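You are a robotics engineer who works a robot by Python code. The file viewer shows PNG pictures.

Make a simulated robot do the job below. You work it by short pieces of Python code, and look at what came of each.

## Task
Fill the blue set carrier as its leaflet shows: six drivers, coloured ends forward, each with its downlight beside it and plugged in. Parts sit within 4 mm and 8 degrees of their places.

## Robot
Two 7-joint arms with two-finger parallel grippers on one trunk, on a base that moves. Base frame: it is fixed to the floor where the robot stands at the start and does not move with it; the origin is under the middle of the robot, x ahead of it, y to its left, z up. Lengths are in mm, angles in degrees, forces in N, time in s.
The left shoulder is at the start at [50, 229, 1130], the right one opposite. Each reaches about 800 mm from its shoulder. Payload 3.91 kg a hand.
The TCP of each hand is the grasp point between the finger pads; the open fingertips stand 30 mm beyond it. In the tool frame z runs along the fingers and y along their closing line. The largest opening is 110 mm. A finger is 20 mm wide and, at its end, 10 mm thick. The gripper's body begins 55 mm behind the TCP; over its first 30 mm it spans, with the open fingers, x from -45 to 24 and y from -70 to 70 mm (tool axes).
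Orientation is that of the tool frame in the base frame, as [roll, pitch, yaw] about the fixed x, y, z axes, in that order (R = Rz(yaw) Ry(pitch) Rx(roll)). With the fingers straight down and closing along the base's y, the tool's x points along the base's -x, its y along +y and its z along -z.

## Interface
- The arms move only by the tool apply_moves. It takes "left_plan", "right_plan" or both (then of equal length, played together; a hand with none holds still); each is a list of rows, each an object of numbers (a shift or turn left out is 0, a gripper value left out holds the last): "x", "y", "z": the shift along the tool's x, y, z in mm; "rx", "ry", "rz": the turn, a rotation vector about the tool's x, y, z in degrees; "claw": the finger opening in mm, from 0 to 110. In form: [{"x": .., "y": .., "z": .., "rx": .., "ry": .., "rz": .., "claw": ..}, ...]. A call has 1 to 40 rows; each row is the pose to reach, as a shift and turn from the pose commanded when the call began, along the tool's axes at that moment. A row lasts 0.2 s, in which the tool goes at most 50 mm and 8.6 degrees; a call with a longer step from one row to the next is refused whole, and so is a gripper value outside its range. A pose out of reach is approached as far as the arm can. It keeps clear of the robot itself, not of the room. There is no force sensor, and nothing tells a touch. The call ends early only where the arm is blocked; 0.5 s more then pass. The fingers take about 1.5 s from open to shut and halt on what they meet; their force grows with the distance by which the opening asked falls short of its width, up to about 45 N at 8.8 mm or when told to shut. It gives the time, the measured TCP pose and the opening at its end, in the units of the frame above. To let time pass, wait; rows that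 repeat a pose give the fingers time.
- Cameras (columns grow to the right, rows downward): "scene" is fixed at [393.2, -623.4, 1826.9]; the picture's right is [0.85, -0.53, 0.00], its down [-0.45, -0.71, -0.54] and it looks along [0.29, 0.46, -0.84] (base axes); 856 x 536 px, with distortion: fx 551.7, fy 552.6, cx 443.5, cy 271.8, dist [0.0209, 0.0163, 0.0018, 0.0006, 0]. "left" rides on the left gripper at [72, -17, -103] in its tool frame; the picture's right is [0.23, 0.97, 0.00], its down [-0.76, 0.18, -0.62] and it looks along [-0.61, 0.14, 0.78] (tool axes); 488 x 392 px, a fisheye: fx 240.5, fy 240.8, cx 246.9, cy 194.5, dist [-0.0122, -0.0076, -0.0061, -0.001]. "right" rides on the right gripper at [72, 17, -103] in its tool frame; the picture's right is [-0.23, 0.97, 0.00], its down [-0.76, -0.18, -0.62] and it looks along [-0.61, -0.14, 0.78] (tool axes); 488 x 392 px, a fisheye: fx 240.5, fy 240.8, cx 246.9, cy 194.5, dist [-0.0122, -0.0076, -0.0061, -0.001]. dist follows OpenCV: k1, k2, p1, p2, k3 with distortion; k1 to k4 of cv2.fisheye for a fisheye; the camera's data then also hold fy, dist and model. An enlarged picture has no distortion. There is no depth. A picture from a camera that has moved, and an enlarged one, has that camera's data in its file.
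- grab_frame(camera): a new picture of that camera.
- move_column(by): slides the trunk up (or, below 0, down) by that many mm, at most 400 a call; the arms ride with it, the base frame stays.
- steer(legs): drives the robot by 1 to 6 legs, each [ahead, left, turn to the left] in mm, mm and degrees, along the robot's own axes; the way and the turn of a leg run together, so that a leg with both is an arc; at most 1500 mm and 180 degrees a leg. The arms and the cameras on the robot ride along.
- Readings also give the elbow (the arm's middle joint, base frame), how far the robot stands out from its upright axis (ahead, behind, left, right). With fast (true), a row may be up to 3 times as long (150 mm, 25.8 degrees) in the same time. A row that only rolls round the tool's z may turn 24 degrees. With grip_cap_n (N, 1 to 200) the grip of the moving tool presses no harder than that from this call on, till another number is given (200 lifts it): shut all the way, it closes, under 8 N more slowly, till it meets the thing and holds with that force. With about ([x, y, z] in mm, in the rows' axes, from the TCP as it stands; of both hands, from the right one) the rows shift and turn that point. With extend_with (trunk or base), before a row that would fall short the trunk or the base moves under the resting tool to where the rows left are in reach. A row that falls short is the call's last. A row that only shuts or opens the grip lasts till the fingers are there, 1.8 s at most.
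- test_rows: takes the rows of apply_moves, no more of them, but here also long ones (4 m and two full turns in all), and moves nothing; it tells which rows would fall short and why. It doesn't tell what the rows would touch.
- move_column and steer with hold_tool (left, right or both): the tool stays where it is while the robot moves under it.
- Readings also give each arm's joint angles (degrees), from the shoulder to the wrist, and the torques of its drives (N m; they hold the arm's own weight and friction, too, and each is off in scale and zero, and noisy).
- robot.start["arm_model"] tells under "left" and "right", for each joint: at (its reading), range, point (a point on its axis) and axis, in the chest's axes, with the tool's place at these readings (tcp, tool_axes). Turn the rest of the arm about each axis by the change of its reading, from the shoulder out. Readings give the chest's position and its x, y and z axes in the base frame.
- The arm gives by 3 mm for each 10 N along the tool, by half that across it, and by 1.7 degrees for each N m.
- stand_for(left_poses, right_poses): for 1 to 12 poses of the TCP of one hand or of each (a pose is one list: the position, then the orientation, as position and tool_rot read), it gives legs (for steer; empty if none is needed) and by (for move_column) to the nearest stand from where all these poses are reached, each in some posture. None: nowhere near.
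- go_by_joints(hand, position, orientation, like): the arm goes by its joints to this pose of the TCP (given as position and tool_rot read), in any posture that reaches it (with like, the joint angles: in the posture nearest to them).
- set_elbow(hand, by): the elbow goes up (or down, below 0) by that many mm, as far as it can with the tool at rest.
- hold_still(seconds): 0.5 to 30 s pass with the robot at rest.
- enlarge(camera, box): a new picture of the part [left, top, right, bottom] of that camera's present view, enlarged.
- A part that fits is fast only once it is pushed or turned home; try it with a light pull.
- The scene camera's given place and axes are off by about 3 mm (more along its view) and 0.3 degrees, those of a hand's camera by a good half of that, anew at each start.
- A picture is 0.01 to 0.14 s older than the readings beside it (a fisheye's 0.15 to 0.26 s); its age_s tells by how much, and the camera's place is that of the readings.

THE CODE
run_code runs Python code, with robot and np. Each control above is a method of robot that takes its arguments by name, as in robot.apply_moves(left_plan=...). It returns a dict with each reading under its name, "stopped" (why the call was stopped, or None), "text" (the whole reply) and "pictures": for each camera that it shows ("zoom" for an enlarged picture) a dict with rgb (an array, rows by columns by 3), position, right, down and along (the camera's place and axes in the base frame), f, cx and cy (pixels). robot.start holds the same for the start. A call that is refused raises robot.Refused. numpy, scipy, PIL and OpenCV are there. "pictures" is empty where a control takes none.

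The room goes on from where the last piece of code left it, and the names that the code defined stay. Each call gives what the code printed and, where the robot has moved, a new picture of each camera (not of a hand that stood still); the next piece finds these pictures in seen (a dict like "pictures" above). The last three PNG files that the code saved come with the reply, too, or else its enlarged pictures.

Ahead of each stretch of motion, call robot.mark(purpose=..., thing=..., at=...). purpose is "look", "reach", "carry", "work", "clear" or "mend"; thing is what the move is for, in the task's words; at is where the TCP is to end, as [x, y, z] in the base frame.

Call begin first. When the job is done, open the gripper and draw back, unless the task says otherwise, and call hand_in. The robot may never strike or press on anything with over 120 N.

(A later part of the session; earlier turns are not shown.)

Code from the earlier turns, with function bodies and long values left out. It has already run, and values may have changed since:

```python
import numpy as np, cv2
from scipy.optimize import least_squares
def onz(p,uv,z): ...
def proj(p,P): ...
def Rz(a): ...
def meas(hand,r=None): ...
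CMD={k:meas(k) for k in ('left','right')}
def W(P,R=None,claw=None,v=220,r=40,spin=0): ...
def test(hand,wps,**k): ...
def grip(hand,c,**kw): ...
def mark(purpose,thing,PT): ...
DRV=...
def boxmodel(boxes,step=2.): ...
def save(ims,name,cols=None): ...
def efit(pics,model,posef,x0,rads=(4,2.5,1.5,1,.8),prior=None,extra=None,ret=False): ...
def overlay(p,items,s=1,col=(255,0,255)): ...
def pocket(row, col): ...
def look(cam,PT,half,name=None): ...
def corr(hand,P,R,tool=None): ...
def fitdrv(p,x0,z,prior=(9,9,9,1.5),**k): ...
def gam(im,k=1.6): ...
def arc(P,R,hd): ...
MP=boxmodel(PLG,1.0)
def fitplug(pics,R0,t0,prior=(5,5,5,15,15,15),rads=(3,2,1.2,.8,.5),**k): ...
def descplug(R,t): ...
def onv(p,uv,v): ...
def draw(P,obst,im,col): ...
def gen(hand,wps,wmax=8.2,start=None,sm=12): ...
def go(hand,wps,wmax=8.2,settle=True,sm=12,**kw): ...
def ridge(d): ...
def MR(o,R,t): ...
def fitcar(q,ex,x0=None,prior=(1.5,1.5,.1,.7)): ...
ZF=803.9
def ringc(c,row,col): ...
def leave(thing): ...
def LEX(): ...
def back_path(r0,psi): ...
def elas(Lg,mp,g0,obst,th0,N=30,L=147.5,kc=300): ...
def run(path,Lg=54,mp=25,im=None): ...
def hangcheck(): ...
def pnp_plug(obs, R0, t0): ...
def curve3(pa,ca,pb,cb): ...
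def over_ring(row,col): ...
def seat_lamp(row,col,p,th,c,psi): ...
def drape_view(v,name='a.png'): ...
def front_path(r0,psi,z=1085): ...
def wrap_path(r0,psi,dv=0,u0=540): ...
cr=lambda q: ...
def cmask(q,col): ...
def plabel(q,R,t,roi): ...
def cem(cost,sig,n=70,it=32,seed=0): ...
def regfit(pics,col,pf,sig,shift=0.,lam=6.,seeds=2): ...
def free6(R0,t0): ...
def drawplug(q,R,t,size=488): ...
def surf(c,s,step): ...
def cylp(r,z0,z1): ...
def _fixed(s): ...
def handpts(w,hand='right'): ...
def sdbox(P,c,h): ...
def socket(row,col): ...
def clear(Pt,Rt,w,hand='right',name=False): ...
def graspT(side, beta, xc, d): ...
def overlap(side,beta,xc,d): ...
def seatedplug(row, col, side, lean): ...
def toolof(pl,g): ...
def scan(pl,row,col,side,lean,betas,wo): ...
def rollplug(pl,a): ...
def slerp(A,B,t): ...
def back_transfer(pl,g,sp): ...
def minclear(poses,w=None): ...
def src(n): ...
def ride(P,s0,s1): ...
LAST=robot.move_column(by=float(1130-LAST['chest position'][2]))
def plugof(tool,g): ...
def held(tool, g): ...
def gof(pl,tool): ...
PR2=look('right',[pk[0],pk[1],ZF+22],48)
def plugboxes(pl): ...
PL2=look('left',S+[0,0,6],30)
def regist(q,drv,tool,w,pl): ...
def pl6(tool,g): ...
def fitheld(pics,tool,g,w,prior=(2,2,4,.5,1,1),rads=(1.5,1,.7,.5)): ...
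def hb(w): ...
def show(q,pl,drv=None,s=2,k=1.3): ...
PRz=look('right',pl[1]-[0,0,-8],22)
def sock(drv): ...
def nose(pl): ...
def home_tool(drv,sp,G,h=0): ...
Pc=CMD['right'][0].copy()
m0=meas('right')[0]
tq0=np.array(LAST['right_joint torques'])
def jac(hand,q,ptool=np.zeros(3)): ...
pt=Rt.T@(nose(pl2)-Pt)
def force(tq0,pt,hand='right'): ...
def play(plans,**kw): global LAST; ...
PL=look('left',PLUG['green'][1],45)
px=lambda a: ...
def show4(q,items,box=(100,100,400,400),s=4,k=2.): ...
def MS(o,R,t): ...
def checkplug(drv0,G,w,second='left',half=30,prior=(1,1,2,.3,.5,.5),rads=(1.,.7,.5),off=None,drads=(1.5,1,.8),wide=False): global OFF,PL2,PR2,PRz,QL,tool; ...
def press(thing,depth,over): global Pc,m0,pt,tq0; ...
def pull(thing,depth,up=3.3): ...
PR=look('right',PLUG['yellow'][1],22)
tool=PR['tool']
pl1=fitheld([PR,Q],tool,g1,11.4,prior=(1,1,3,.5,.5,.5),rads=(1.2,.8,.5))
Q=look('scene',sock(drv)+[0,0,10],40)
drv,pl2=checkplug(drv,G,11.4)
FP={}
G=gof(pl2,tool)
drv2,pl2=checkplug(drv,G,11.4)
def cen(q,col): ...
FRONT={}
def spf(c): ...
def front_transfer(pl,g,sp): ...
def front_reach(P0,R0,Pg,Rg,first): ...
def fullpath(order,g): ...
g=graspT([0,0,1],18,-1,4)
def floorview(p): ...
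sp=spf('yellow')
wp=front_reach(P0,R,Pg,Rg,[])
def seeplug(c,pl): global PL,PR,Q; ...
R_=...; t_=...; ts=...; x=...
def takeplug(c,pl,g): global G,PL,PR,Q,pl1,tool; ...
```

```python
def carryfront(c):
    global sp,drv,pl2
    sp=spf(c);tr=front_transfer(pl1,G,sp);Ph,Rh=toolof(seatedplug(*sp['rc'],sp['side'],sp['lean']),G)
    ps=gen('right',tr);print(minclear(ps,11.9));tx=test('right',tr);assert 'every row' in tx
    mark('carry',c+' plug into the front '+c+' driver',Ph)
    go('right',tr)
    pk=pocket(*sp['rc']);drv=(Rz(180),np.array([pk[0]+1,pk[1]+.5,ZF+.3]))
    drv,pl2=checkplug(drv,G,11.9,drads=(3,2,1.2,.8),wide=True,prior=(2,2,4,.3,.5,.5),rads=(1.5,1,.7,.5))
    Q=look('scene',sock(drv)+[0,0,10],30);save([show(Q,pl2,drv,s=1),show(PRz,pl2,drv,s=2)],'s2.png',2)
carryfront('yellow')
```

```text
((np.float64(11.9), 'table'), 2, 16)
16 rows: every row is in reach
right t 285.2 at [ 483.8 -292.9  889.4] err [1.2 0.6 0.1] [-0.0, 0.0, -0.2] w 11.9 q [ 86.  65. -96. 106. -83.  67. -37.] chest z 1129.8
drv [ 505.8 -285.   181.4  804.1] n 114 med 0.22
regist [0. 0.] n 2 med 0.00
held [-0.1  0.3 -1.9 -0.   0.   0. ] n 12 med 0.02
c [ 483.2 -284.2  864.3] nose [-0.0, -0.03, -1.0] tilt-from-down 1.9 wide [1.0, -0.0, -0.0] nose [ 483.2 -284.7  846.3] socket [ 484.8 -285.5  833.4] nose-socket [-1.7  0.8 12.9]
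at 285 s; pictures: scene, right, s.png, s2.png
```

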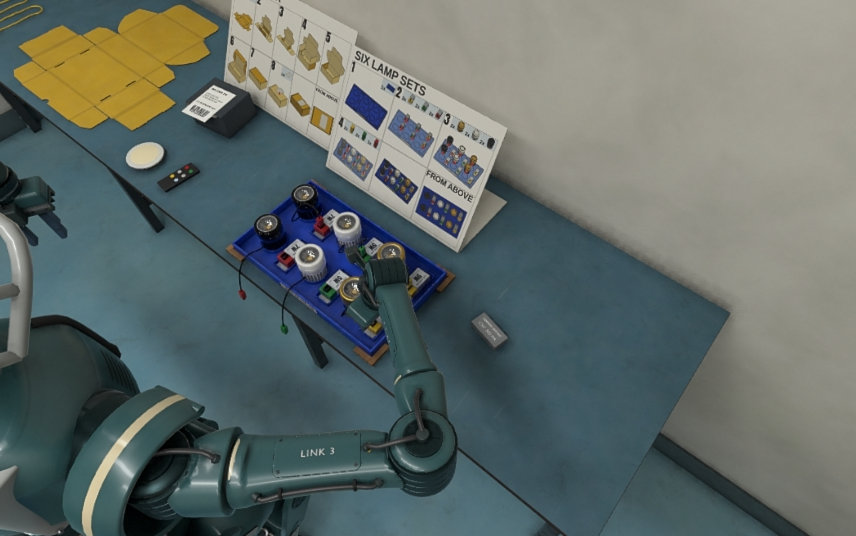

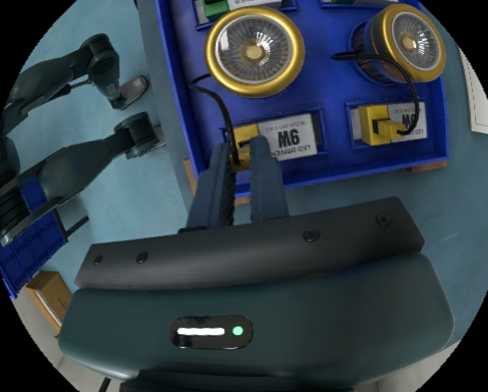

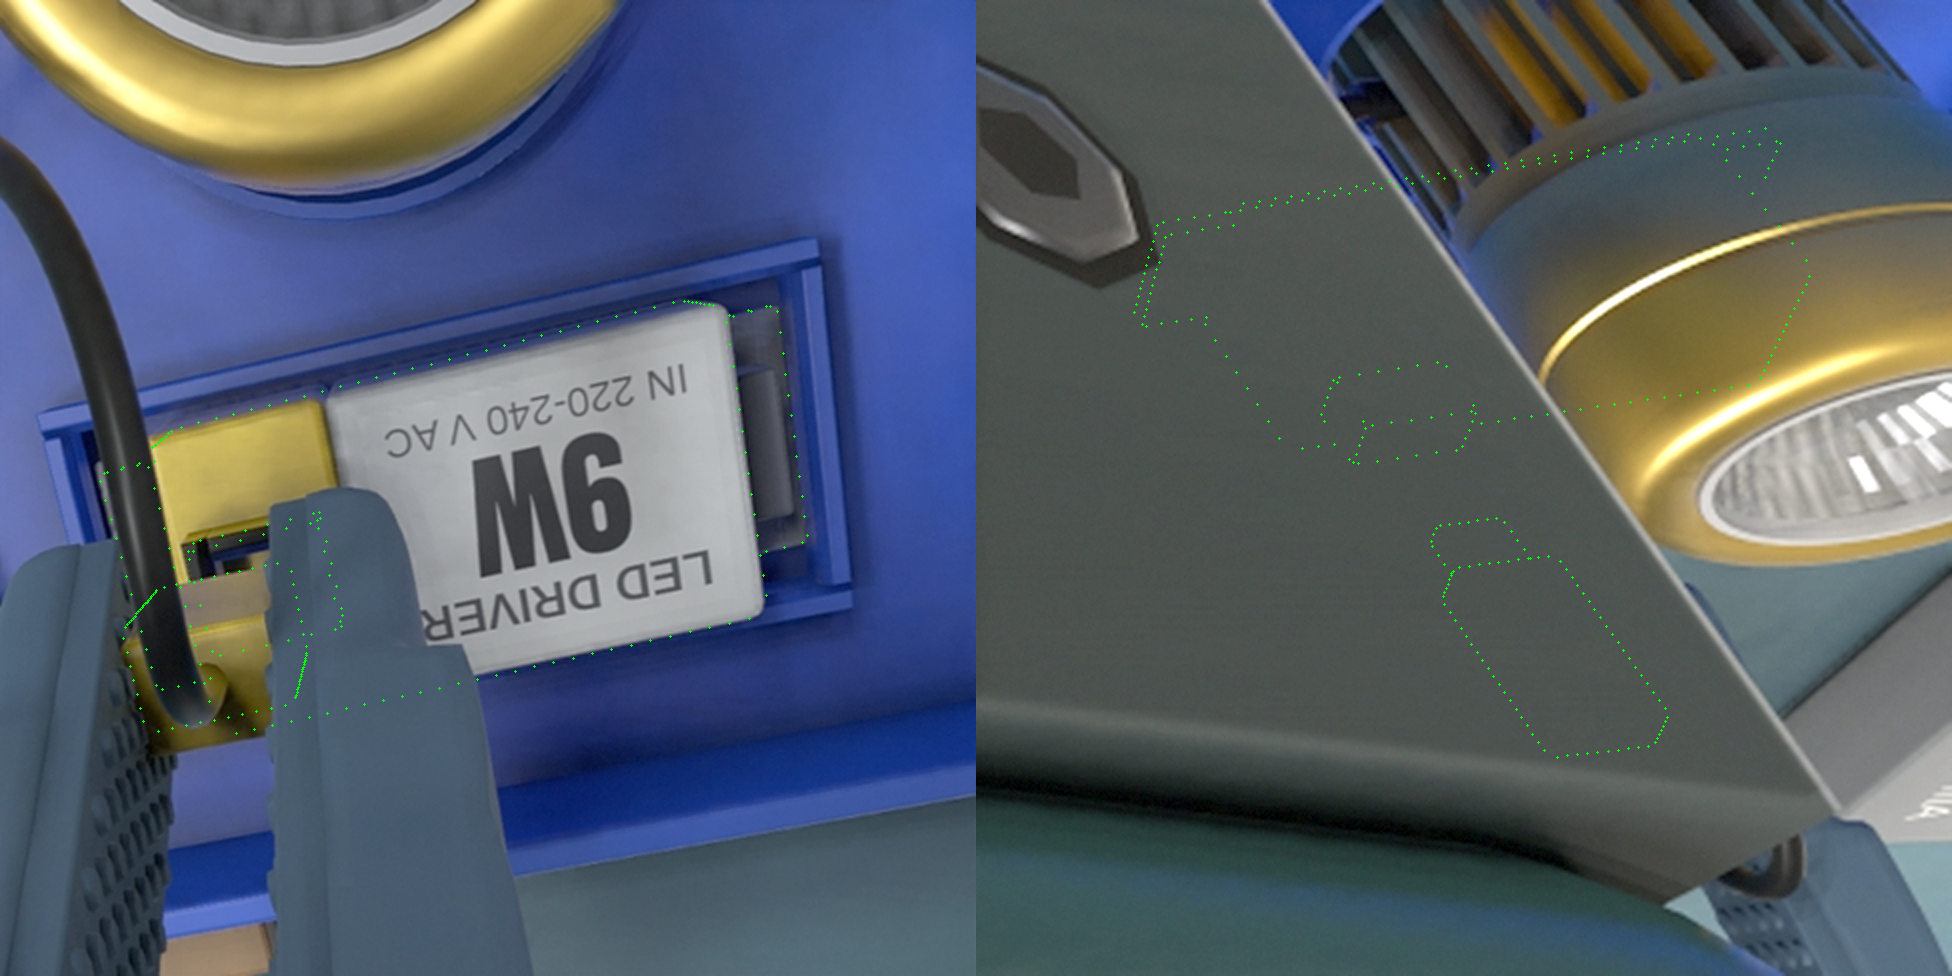

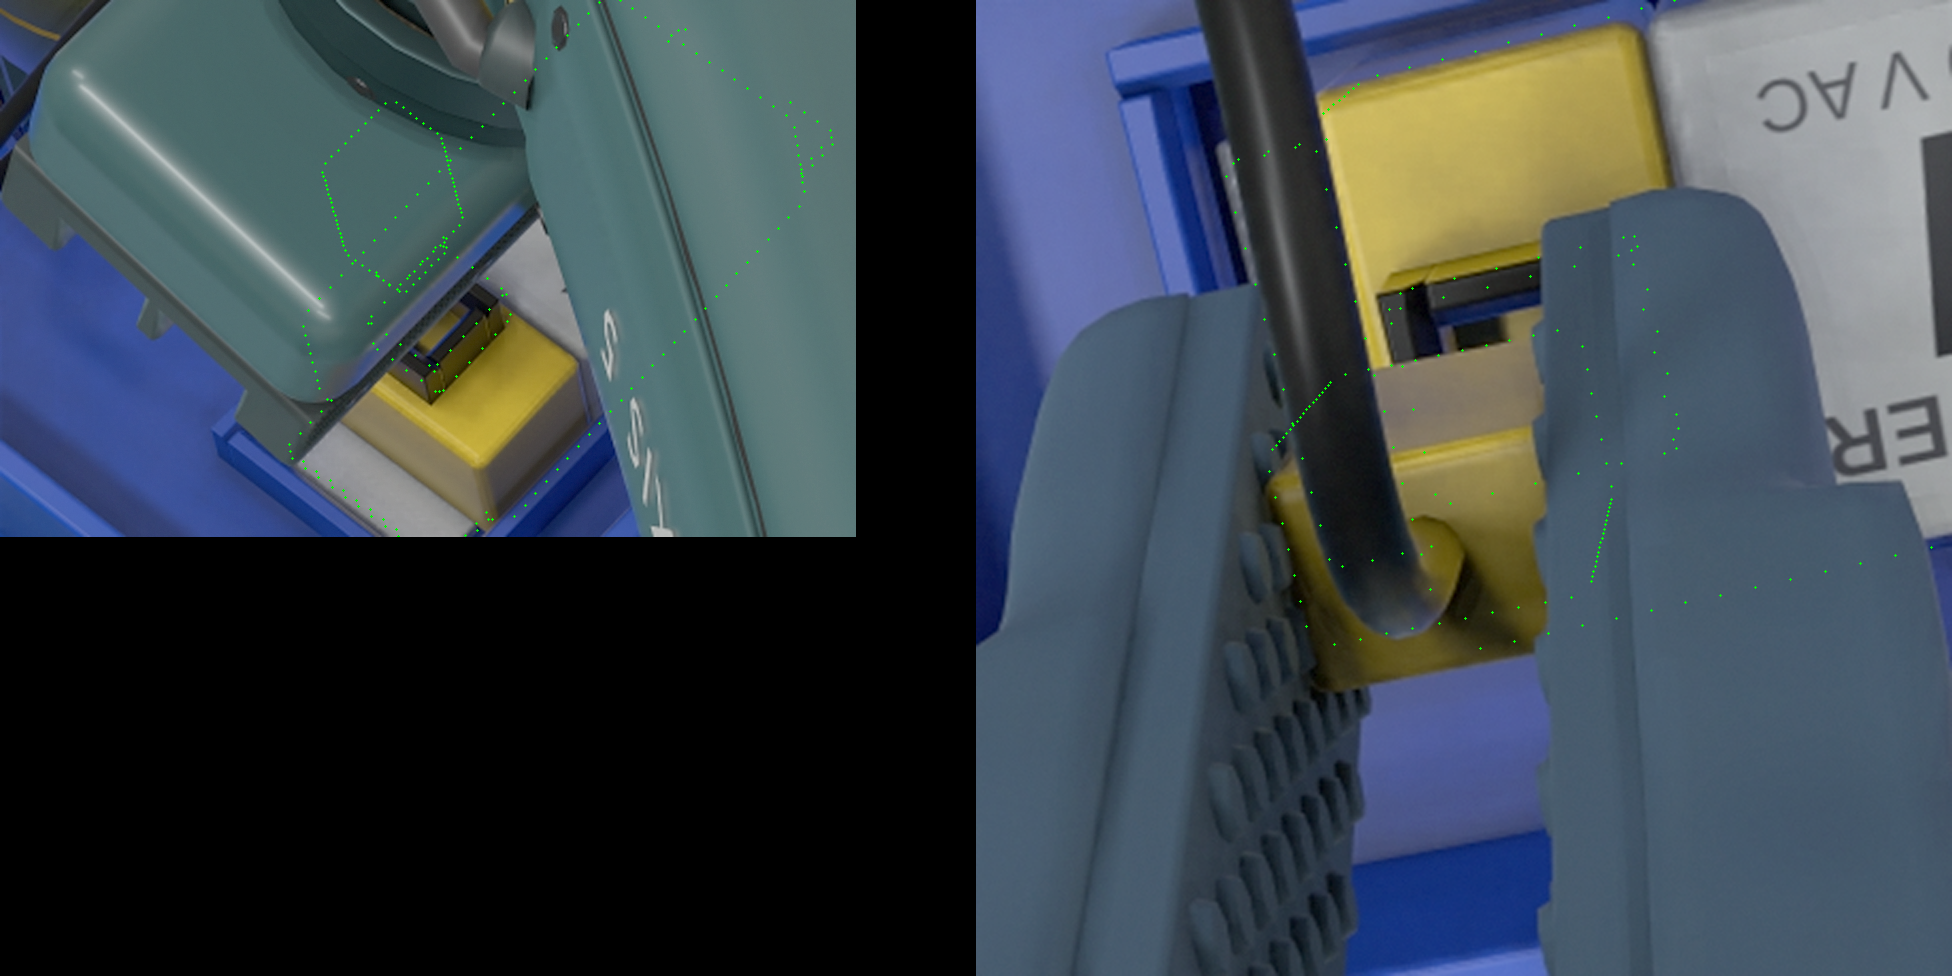

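```python
def edgefit(q,tool,G,pts,prior=(1.,3,6)):
    # pts: list of ((x,z) in plug frame, pixel) ; edges run along plug y
    pf=held(tool,G)
    def f(x):
        R,t=pf(x);r=[]
        for (ex,ez),uv in pts:
            a,b=proj(q,t+R@[ex,-5,ez]),proj(q,t+R@[ex,5,ez]);n=np.array([a[1]-b[1],b[0]-a[0]]);n/=np.linalg.norm(n)
            r.append((np.array(uv)-a)@n/q['f']*np.linalg.norm(t-q['position'])/.1)
        return np.r_[r,x/np.array(prior)]
    s=least_squares(f,np.zeros(3));print('edgefit',s.x.round(2),(s.fun[:len(pts)]*.1).round(2));return pf(s.x)
h=lambda x,y:((x-976+.5)/2-.5,(y+.5)/2-.5)
pl2=edgefit(PRz,tool,G,[((10.8,-4.55),h(1500,343)),((-10.85,-4.4),h(1500,436)),((-10.95,4.5),h(1500,661))])
x,info=fitdrv(PR2,[505.5,-285,180],ZF,prior=(9,9,9,.5),extra=[plugboxes(pl2)],rads=(1,.7,.5));print(x,info)
drv=(Rz(x[2]),np.array([x[0],x[1],x[3]]))
print(descplug(*pl2),nose(pl2)-sock(drv))
big=dict(PRz);big['rgb']=cv2.resize(PRz['rgb'],None,fx=2,fy=2,interpolation=cv2.INTER_CUBIC);big['f']=PRz['f']*2;big['cx']=PRz['cx']*2+.5;big['cy']=PRz['cy']*2+.5;print([k for k in PRz])
if 'fy' in big: big['fy']*=2
save([drawplug(big,*pl2,size=976),show(PR2,pl2,drv)],'s.png',2)
```

```text
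edgefit [-3.5  0.1  1.9] [-0.1 -0.4  0.5]
[ 505.8 -285.   181.3  803.9] n 112 med 0.19
c [ 483.2 -284.4  867.6] nose [-0.0, 0.03, -1.0] tilt-from-down 1.9 wide [1.0, -0.0, -0.0] [-1.7  1.7 16.5]
['position', 'right', 'down', 'along', 'f', 'cx', 'cy', 'age_s', 'rgb', 'cam', 'raw', 'tool', 'w', 'fused', 'g1']
at 285 s; pictures: s.png
```

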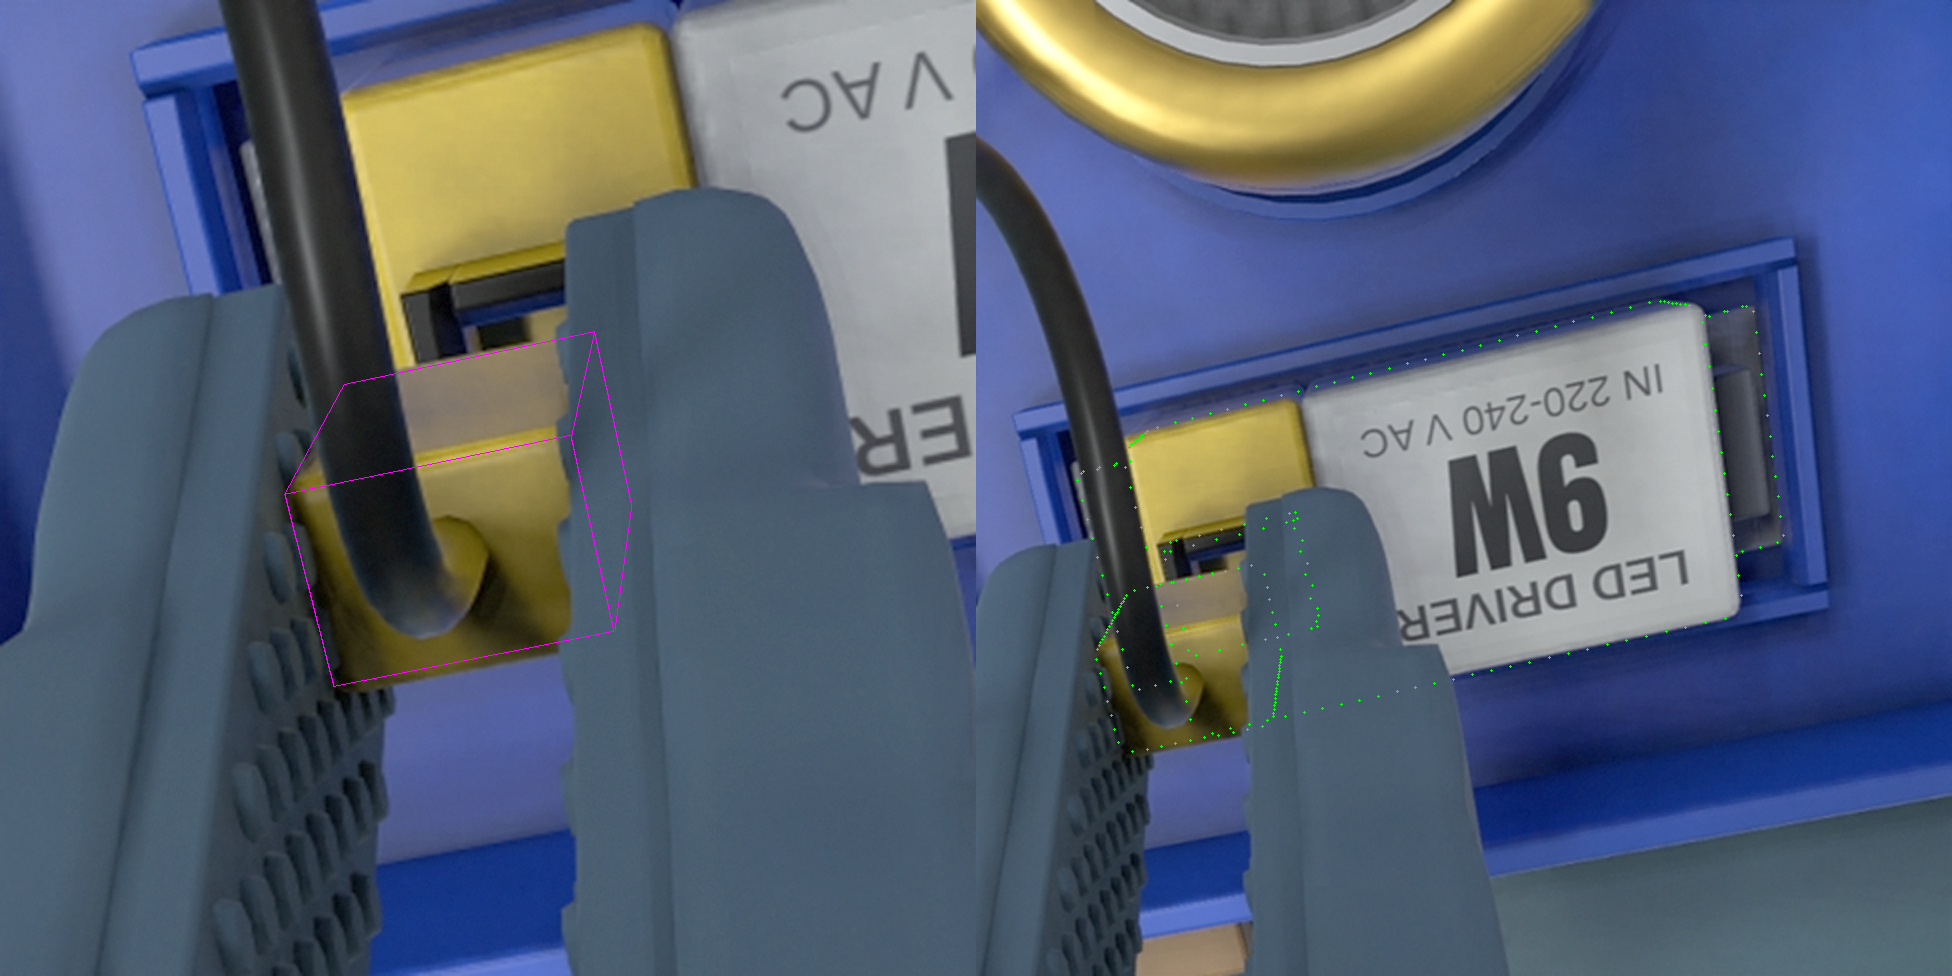

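```python
h2=lambda x,y:((x+.5)/2-.5,(y+.5)/2-.5)
print('corner',onz(PRz,h2(402,293),833.3)+[7.1,-5.7,0],'edge',onz(PRz,h2(560,259),833.3)+[0,-5.7,0])
hh=lambda x,y:((x-976+.5)/2-.5,(y+.5)/2-.5)
a,b=onz(PR2,hh(1455,672),ZF+21.5),onz(PR2,hh(1725,619),ZF+21.5);print(a,b,np.degrees(np.arctan2(*(b-a)[1::-1])))
for c in MP.__closure__: print(c.cell_contents)
pl2=edgefit(PRz,tool,G,[((10.8,-4.7),h(1500,343)),((-10.8,4.7),h(1500,661))],prior=(.3,3,6));print(descplug(*pl2),nose(pl2))
```

```text
corner [ 484.5 -284.6  833.3] edge [ 486.5 -284.7  833.3]
[ 505.5 -300.6  825.4] [ 535.  -300.7  825.4] -0.22666980216114244
[{'c': array([0., 0., 0.]), 'h': array([11. ,  6.5,  4.6]), 'r': 0.8, 'edges': True}, {'c': array([14.3,  0. ,  0. ]), 'h': array([3.3, 4.2, 2.5]), 'r': 0.5, 'edges': True}]
1.0
edgefit [-0.  -0.8  3.4] [-0.  0.]
c [ 483.2 -285.3  864.2] nose [-0.0, 0.06, -1.0] tilt-from-down 3.4 wide [1.0, -0.0, -0.0] [ 483.2 -284.3  846.2]
at 285 s; pictures: none, as the robot has not moved
```

```python
G=gof(pl2,tool);pl2=fitheld([PRz],tool,G,11.9,prior=(.3,1,3,.3,.3,.3),rads=(.8,.6,.5));G=gof(pl2,tool);print(descplug(*pl2),nose(pl2))
drv=(Rz(180),np.array([505.5,-284.6,804.0]))
Ph,Rh=home_tool(drv,sp,G);print(clear(Ph,Rh,11.9,name=True),np.degrees(np.arccos(G[0][0,2])))
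P,R=corr('right',*home_tool(drv,sp,G,9),tool);print(P-CMD['right'][0])
go('right',[W(P,R,v=40)])
def bigpic(q,s=2):
    b={k:v for k,v in q.items() if k not in('g1',)};b['rgb']=cv2.resize(q['rgb'],None,fx=s,fy=s,interpolation=cv2.INTER_CUBIC);b['f']=q['f']*s;b['cx']=(q['cx']+.5)*s-.5;b['cy']=(q['cy']+.5)*s-.5;return b
_MT=boxmodel([dict(DRV[0],edges=False),DRV[1],DRV[2]],1.)
def MTOP(o,R,t):
    Pl,Tl=_MT(o,R,t);k=(Pl[:,2]>17);return Pl[k],Tl[k]
def checkfront(drv0,G,w=11.9):
    global PR2,PRz,tool,Q,PL2
    PR2=look('right',drv0[1]+[0,0,22],48);tool=PR2['tool'];pl=plugof(tool,G)
    x,info=efit([PR2],MTOP,lambda x:(Rz(x[2]),np.array([x[0],x[1],x[3]])),[*drv0[1][:2],180,drv0[1][2]],rads=(1.5,1,.7),prior=[9,9,2,.5],extra=[plugboxes(pl)]);print('drv',x,info)
    drv=(Rz(x[2]),np.array([x[0],x[1],x[3]]))
    PRz=look('right',pl[1]+[0,0,-2],22);pl2=fitheld([PRz],tool,G,w,prior=(.3,1,3,.3,.3,.3),rads=(.8,.6,.5))
    print(descplug(*pl2),'nose',nose(pl2),'socket',sock(drv),'nose-socket',nose(pl2)-sock(drv))
    q2=dict(PRz);q2['rgb']=gam(PRz['rgb'],1.3);q2.pop('tool');im=overlay(q2,[(MP,*pl2)],2,(255,0,255));q2=bigpic(q2);q2['rgb']=im;im=overlay(q2,[(MTOP,*drv)],1,(0,255,0))
    Q=look('scene',sock(drv)+[0,0,6],30);PL2=look('left',sock(drv)+[0,0,8],25)
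    save([im,np.vstack([show(Q,pl2,drv,s=1)[25:513,184:672],show(PL2,pl2,drv,s=1,k=1.7)])],'s.png',2);return drv,pl2
drv,pl2=checkfront(drv,G)
```

```text
held [-0.   0.2  2.2 -0.   0.  -0. ] n 11 med 0.04
c [ 483.2 -285.1  864.2] nose [-0.0, 0.1, -1.0] tilt-from-down 5.6 wide [1.0, -0.0, -0.0] [ 483.1 -283.3  846.3]
(np.float64(6.4), 'sock02') 12.353516580184714
[  1.3   3.1 -10.3]
right t 286.7 at [ 484.3 -289.6  878.3] err [ 0.3  0.7 -0.7] [-0.17, 0.23, -0.28] w 11.9 q [ 86.  62. -97. 105. -88.  70. -33.] chest z 1129.8
drv [ 505.  -285.7  180.1  801.7] n 93 med 0.07
held [-0.  -0.2 -0.7 -0.1  0.  -0. ] n 10 med 0.04
c [ 483.6 -285.   852.6] nose [-0.0, -0.01, -1.0] tilt-from-down 0.9 wide [1.0, -0.0, -0.0] nose [ 483.5 -285.3  834.6] socket [ 484.  -285.7  831. ] nose-socket [-0.4  0.4  3.6]
at 287 s; pictures: scene, right, s.png
```

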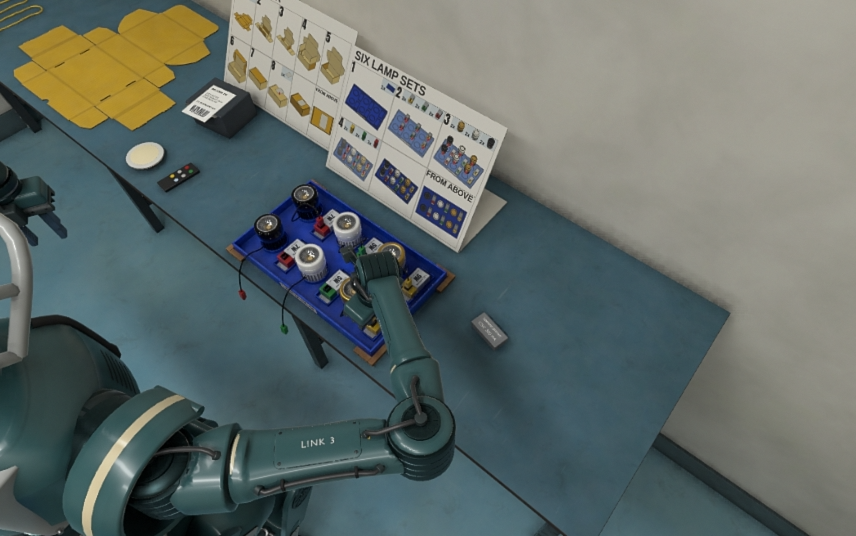

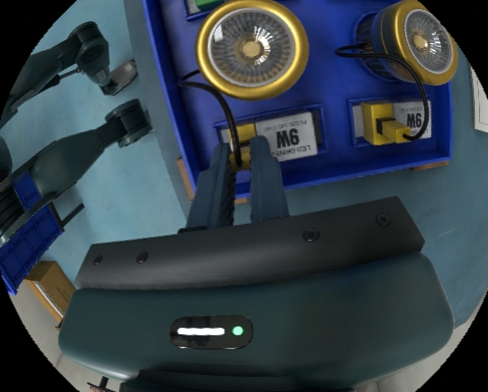

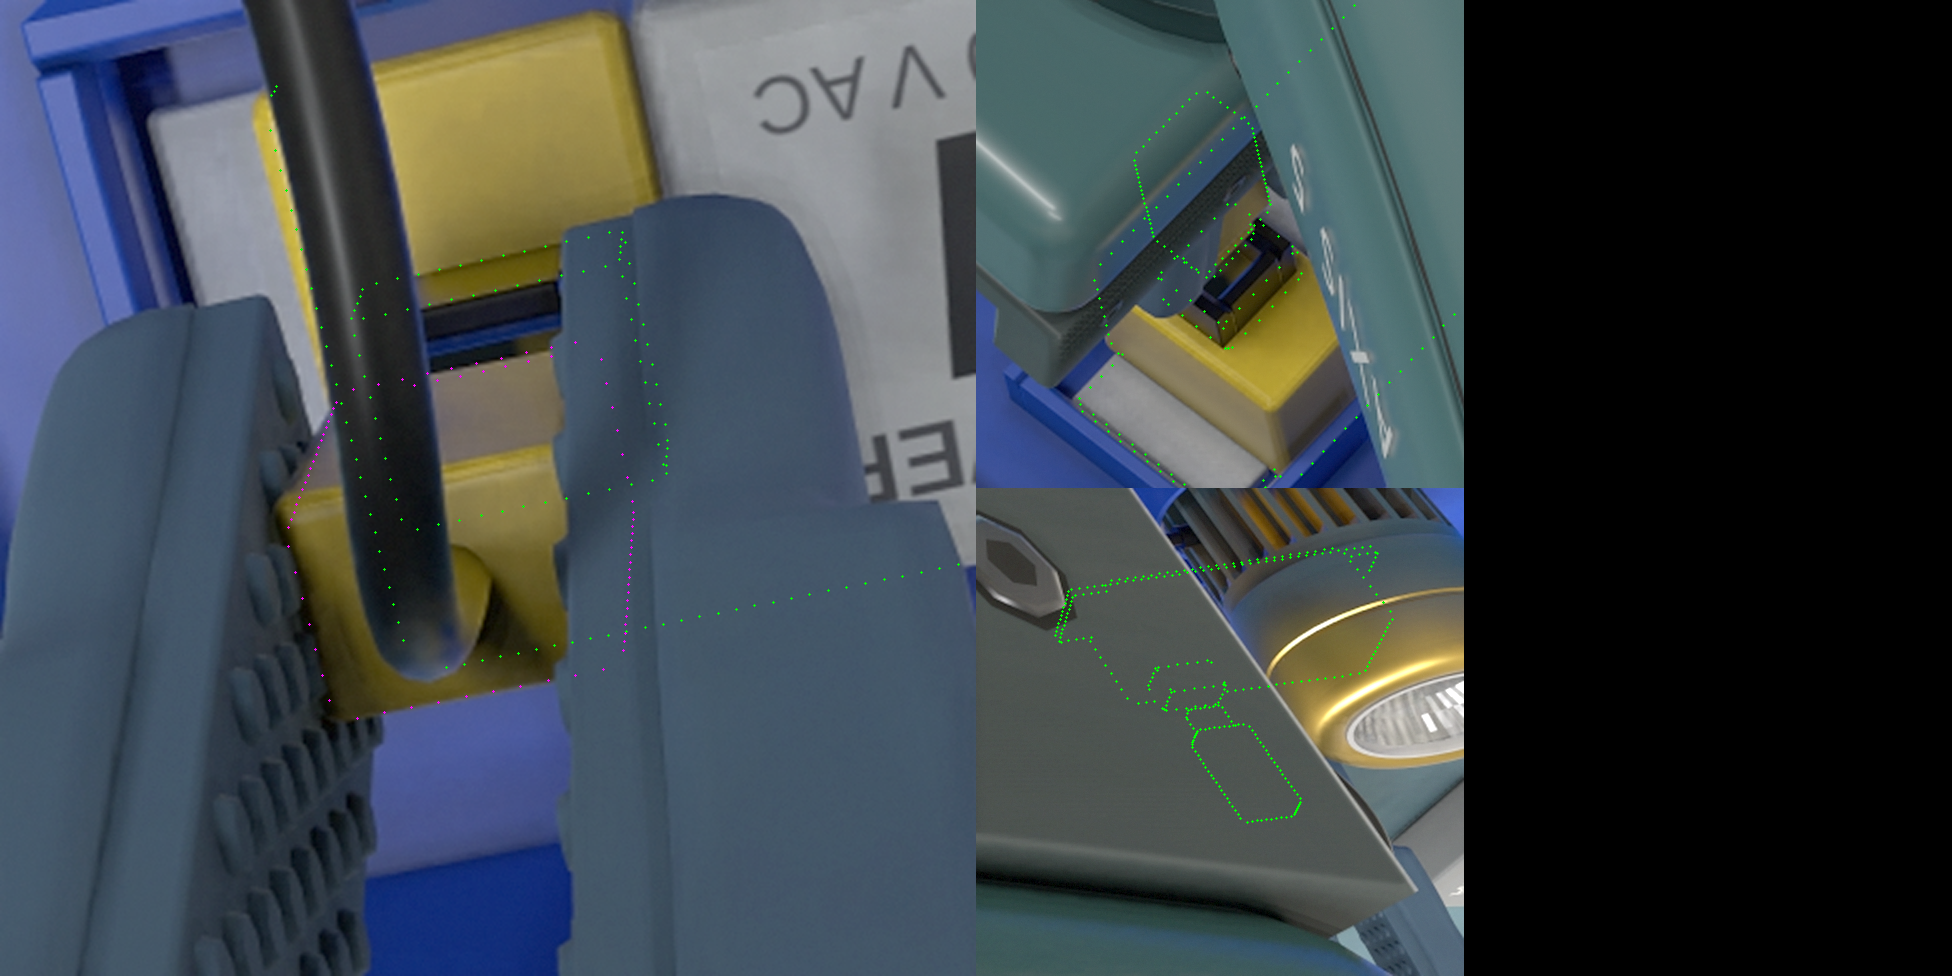

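```python
x,info=efit([PR2],MTOP,lambda x:(Rz(x[2]),np.array([x[0],x[1],x[3]])),[504.8,-285,180,804],rads=(.7,.5),prior=[9,9,2,.05],extra=[plugboxes(pl2)]);print('drv',x,info)
drv=(Rz(x[2]),np.array([x[0],x[1],x[3]]));print(nose(pl2)-sock(drv))
Qb=bigpic(Q,3);u,v=proj(Qb,sock(drv)).astype(int);Qb['rgb']=gam(Qb['rgb'],1.5)
im=overlay(Qb,[(MP,*pl2)],1,(255,0,255));Qb2=dict(Qb,rgb=im);im=overlay(Qb2,[(MTOP,*drv)],1,(0,255,0))
save([Qb['rgb'][v-450:v+400,u-450:u+450],im[v-450:v+400,u-450:u+450]],'s.png',2)
for d_ in ([1,0,0],[0,1,0],[0,0,1]): print(proj(Qb,sock(drv)+d_)-proj(Qb,sock(drv)))
```

```text
drv [ 504.5 -285.   180.4  804. ] n 90 med 0.03
[-0.  -0.1  1.3]
[ 15.8 -16.2]
[-17.1 -13. ]
[ -2.5 -10.8]
at 287 s; pictures: s.png
```

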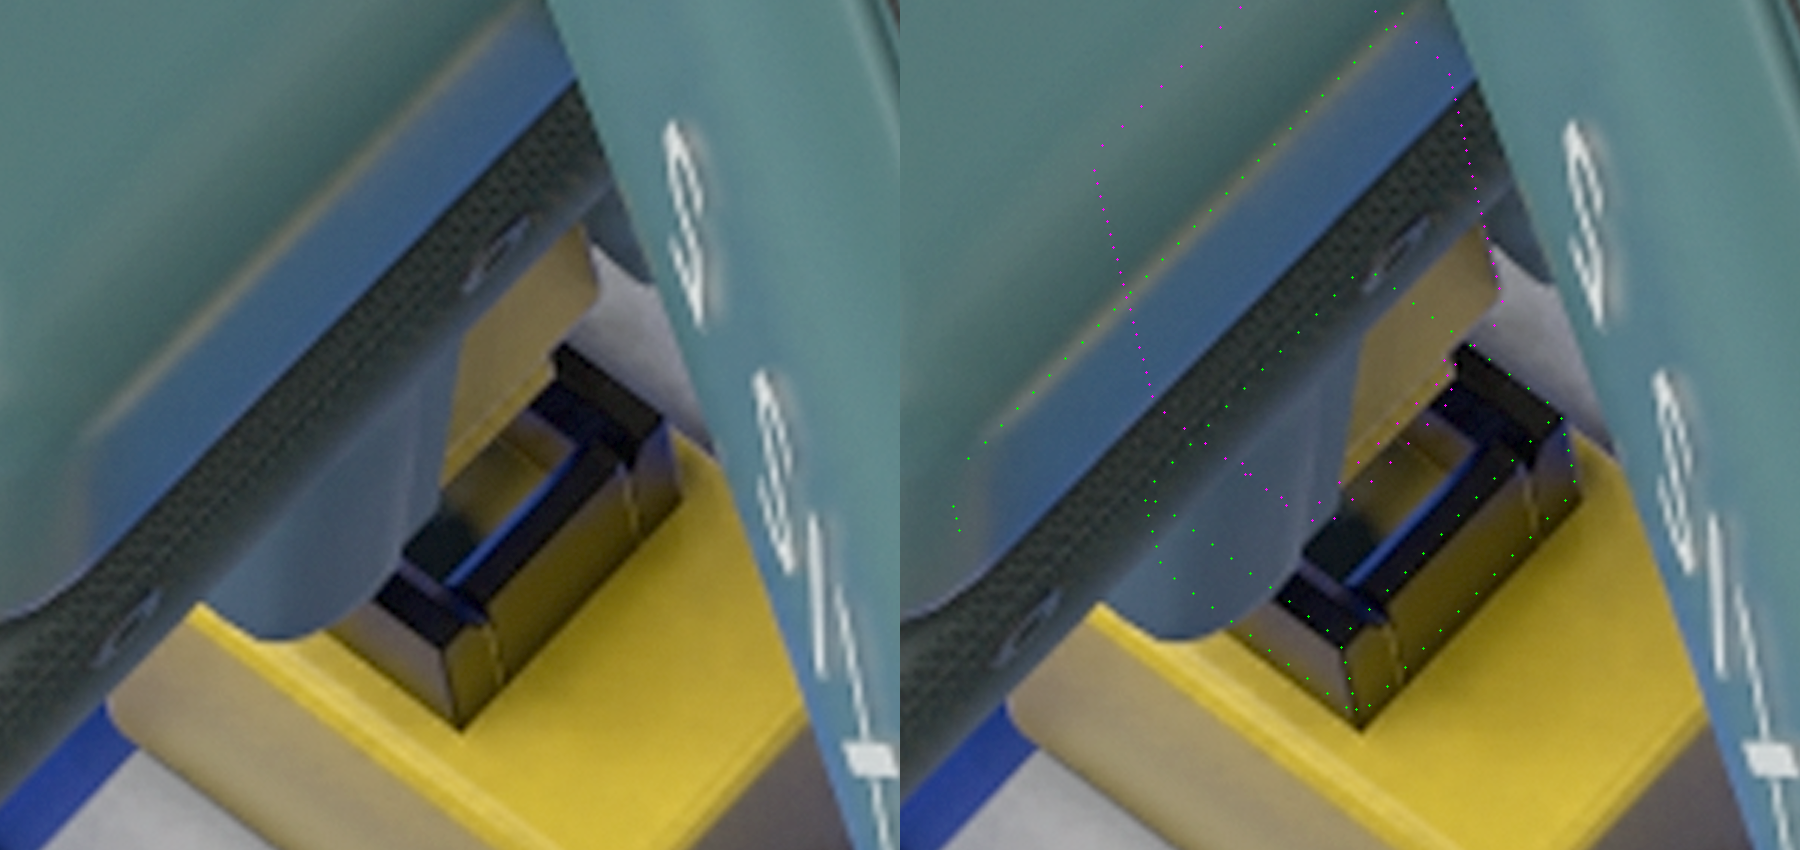

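```python
def press(thing,depth,over,lat=(0,0)):
    global Pc,m0,tq0,pt
    Pc=CMD['right'][0]+[lat[0],lat[1],0];m0=meas('right')[0];tq0=np.array(LAST['right_joint torques']);pt=tool[1].T@(nose(pl2)-tool[0])
    mark('work',thing,Pc-[0,0,depth])
    go('right',([W(Pc-[0,0,1],v=20)] if np.any(lat) else [])+[W(Pc-[0,0,depth+over],v=20)],sm=6)
    print('moved',meas('right')[0]-m0);force(tq0,pt)
G=gof((pl2[0],pl2[1]+[0,.4,1.5]),tool)
press('yellow plug into the front yellow driver',9.5,11.5,(0,-.3))
drv2,pl2=checkfront(drv,G)
```

```text
right t 288.3 at [ 483.8 -289.7  868.7] err [-0.1  0.9 10.7] [0.23, -0.26, -0.09] w 11.9 q [ 85.  62. -97. 104. -88.  68. -34.] chest z 1129.9
moved [-0.4 -0.1 -9.6]
F [-1.  -0.5 14.6] resid 0.56
drv [ 504.9 -284.7  180.5  804.5] n 78 med 0.02
held [ 0.   0.  -0.6  0.  -0.   0. ] n 15 med 0.02
c [ 483.9 -284.4  843.7] nose [0.0, -0.02, -1.0] tilt-from-down 1.1 wide [1.0, 0.0, 0.0] nose [ 484.  -284.7  825.7] socket [ 483.9 -284.9  833.8] nose-socket [ 0.1  0.1 -8.1]
at 288 s; pictures: scene, right, s.png
```

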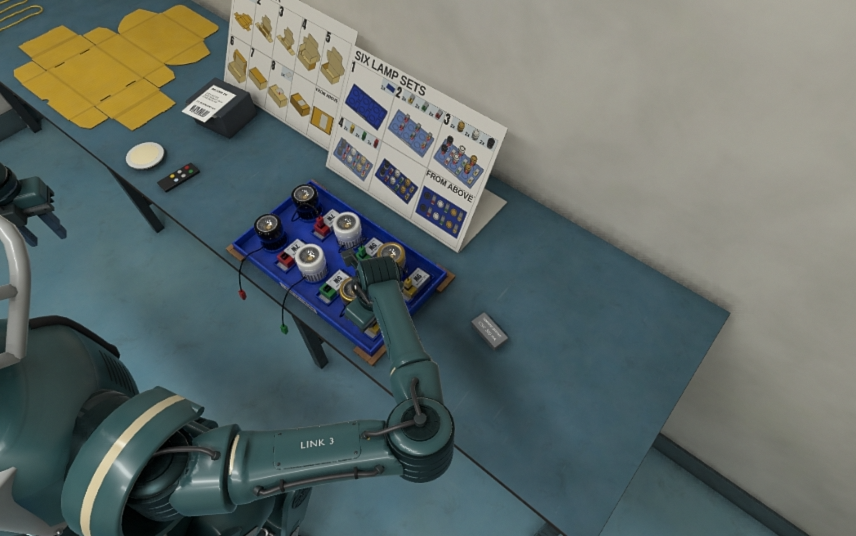

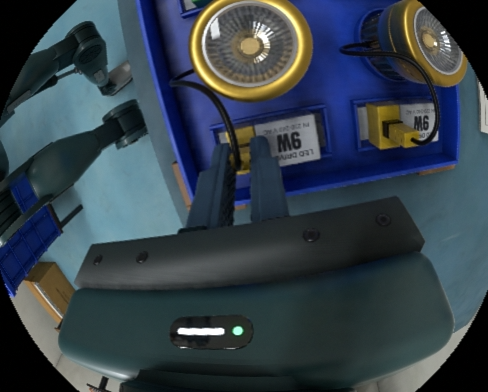

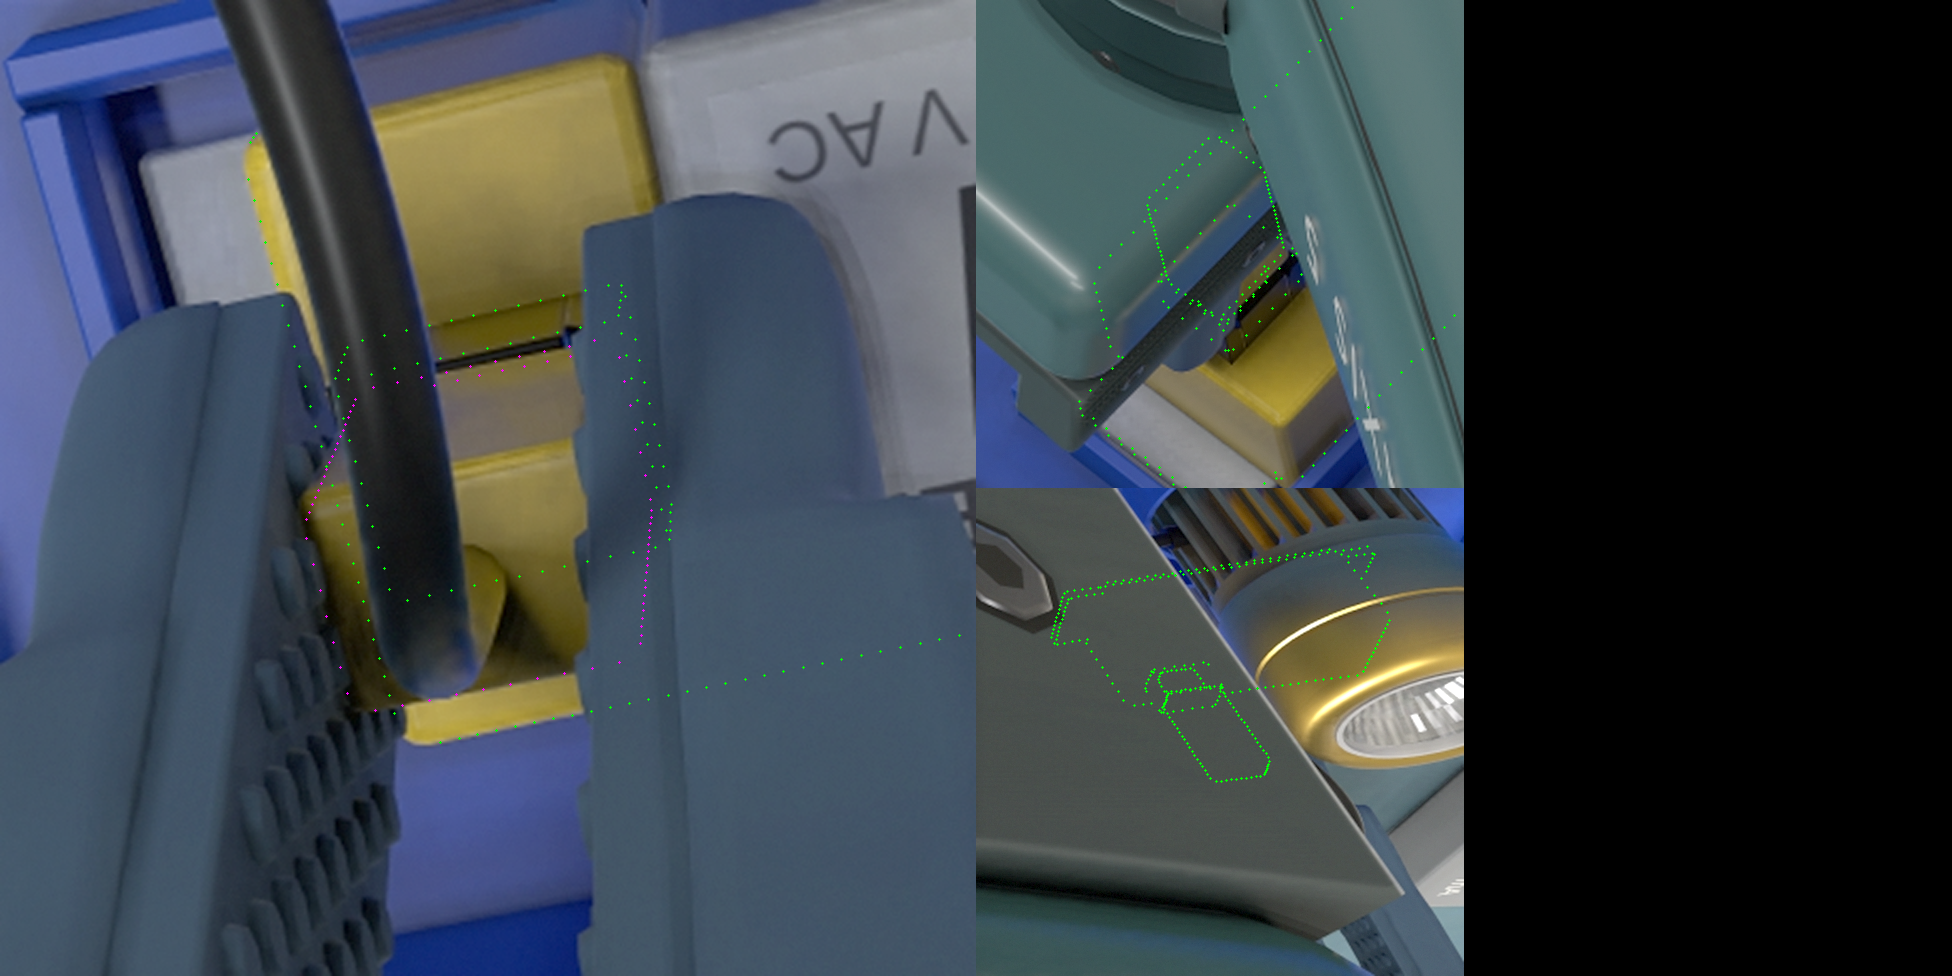

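```python
def joint(rc,cam='scene',s=3,half=30,k=1.5,n=330):
    q=bigpic(look(cam,socket(*rc)+[0,0,3],half),s);u,v=proj(q,socket(*rc)).astype(int);return gam(q['rgb'],k)[max(v-n,0):v+n,max(u-n,0):u+n]
save([joint((0,2)),joint((1,2)),joint((1,1))],'s.png',3)
```

```text
at 288 s; pictures: s.png
```

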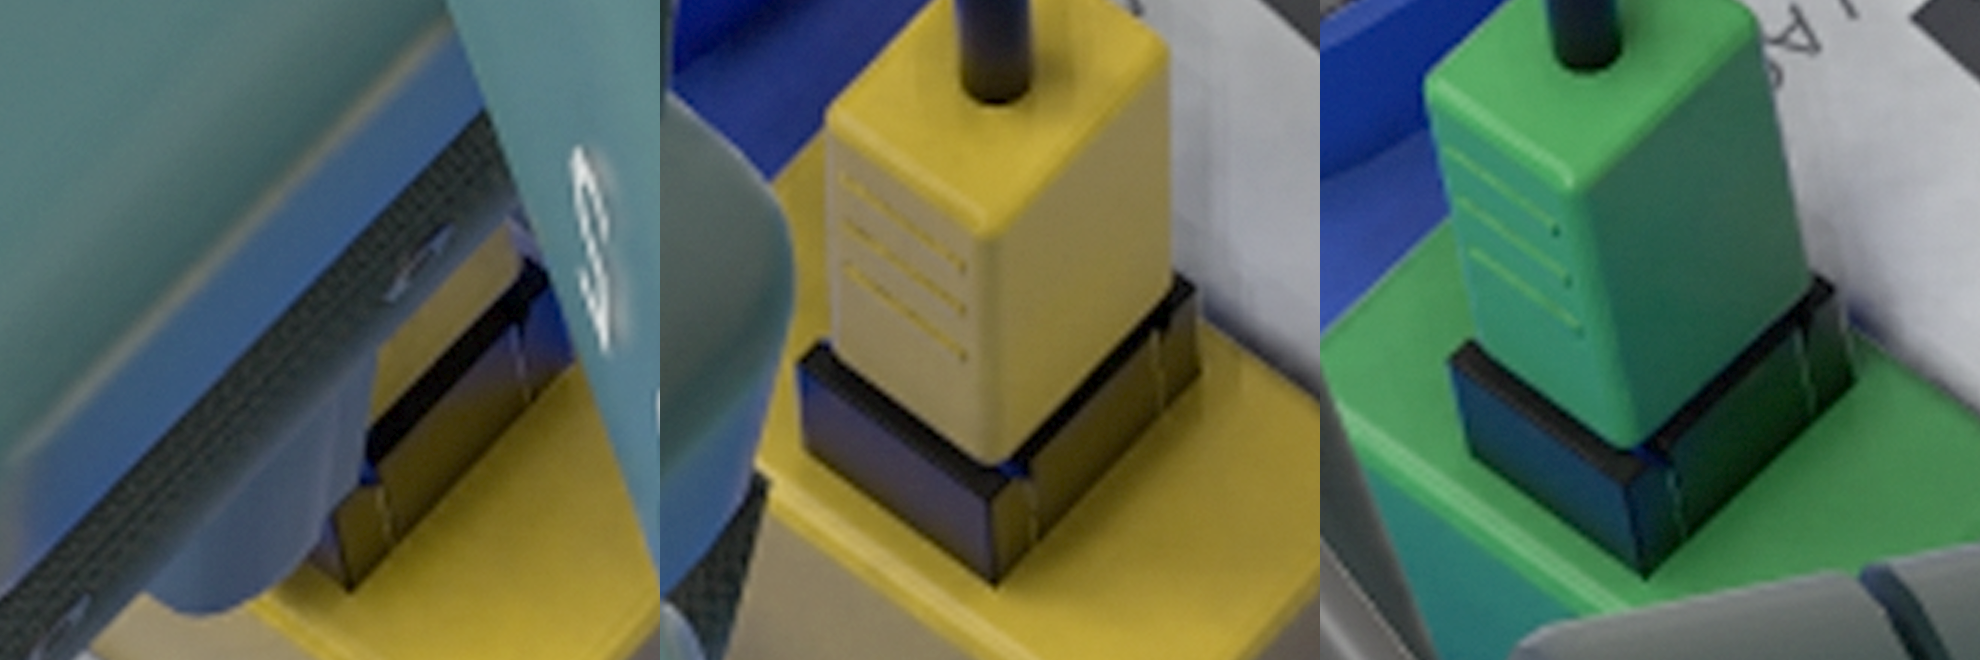

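```python
J1=joint((0,2))
go('right',[W(Pc-[0,0,25],v=20)],sm=6);print('moved',meas('right')[0]-m0);force(tq0,pt)
save([J1,joint((0,2))],'s2.png',2)
drv2,pl2=checkfront(drv,G)
```

```text
right t 289.2 at [ 483.9 -289.6  868.5] err [-0.1  1.  14.5] [0.33, -0.46, -0.23] w 11.9 q [ 84.  62. -97. 104. -88.  68. -34.] chest z 1128.5
moved [-0.4  0.  -9.8]
F [-2.4 -1.7 21.3] resid 0.72
drv [ 505.2 -284.6  180.3  805.1] n 76 med 0.02
held [ 0.   0.1 -0.4 -0.  -0.   0. ] n 11 med 0.02
c [ 484.2 -284.3  844. ] nose [0.01, -0.01, -1.0] tilt-from-down 0.9 wide [1.0, -0.0, 0.01] nose [ 484.4 -284.5  826. ] socket [ 484.2 -284.7  834.4] nose-socket [ 0.2  0.2 -8.4]
at 289 s; pictures: scene, s2.png, s.png
```

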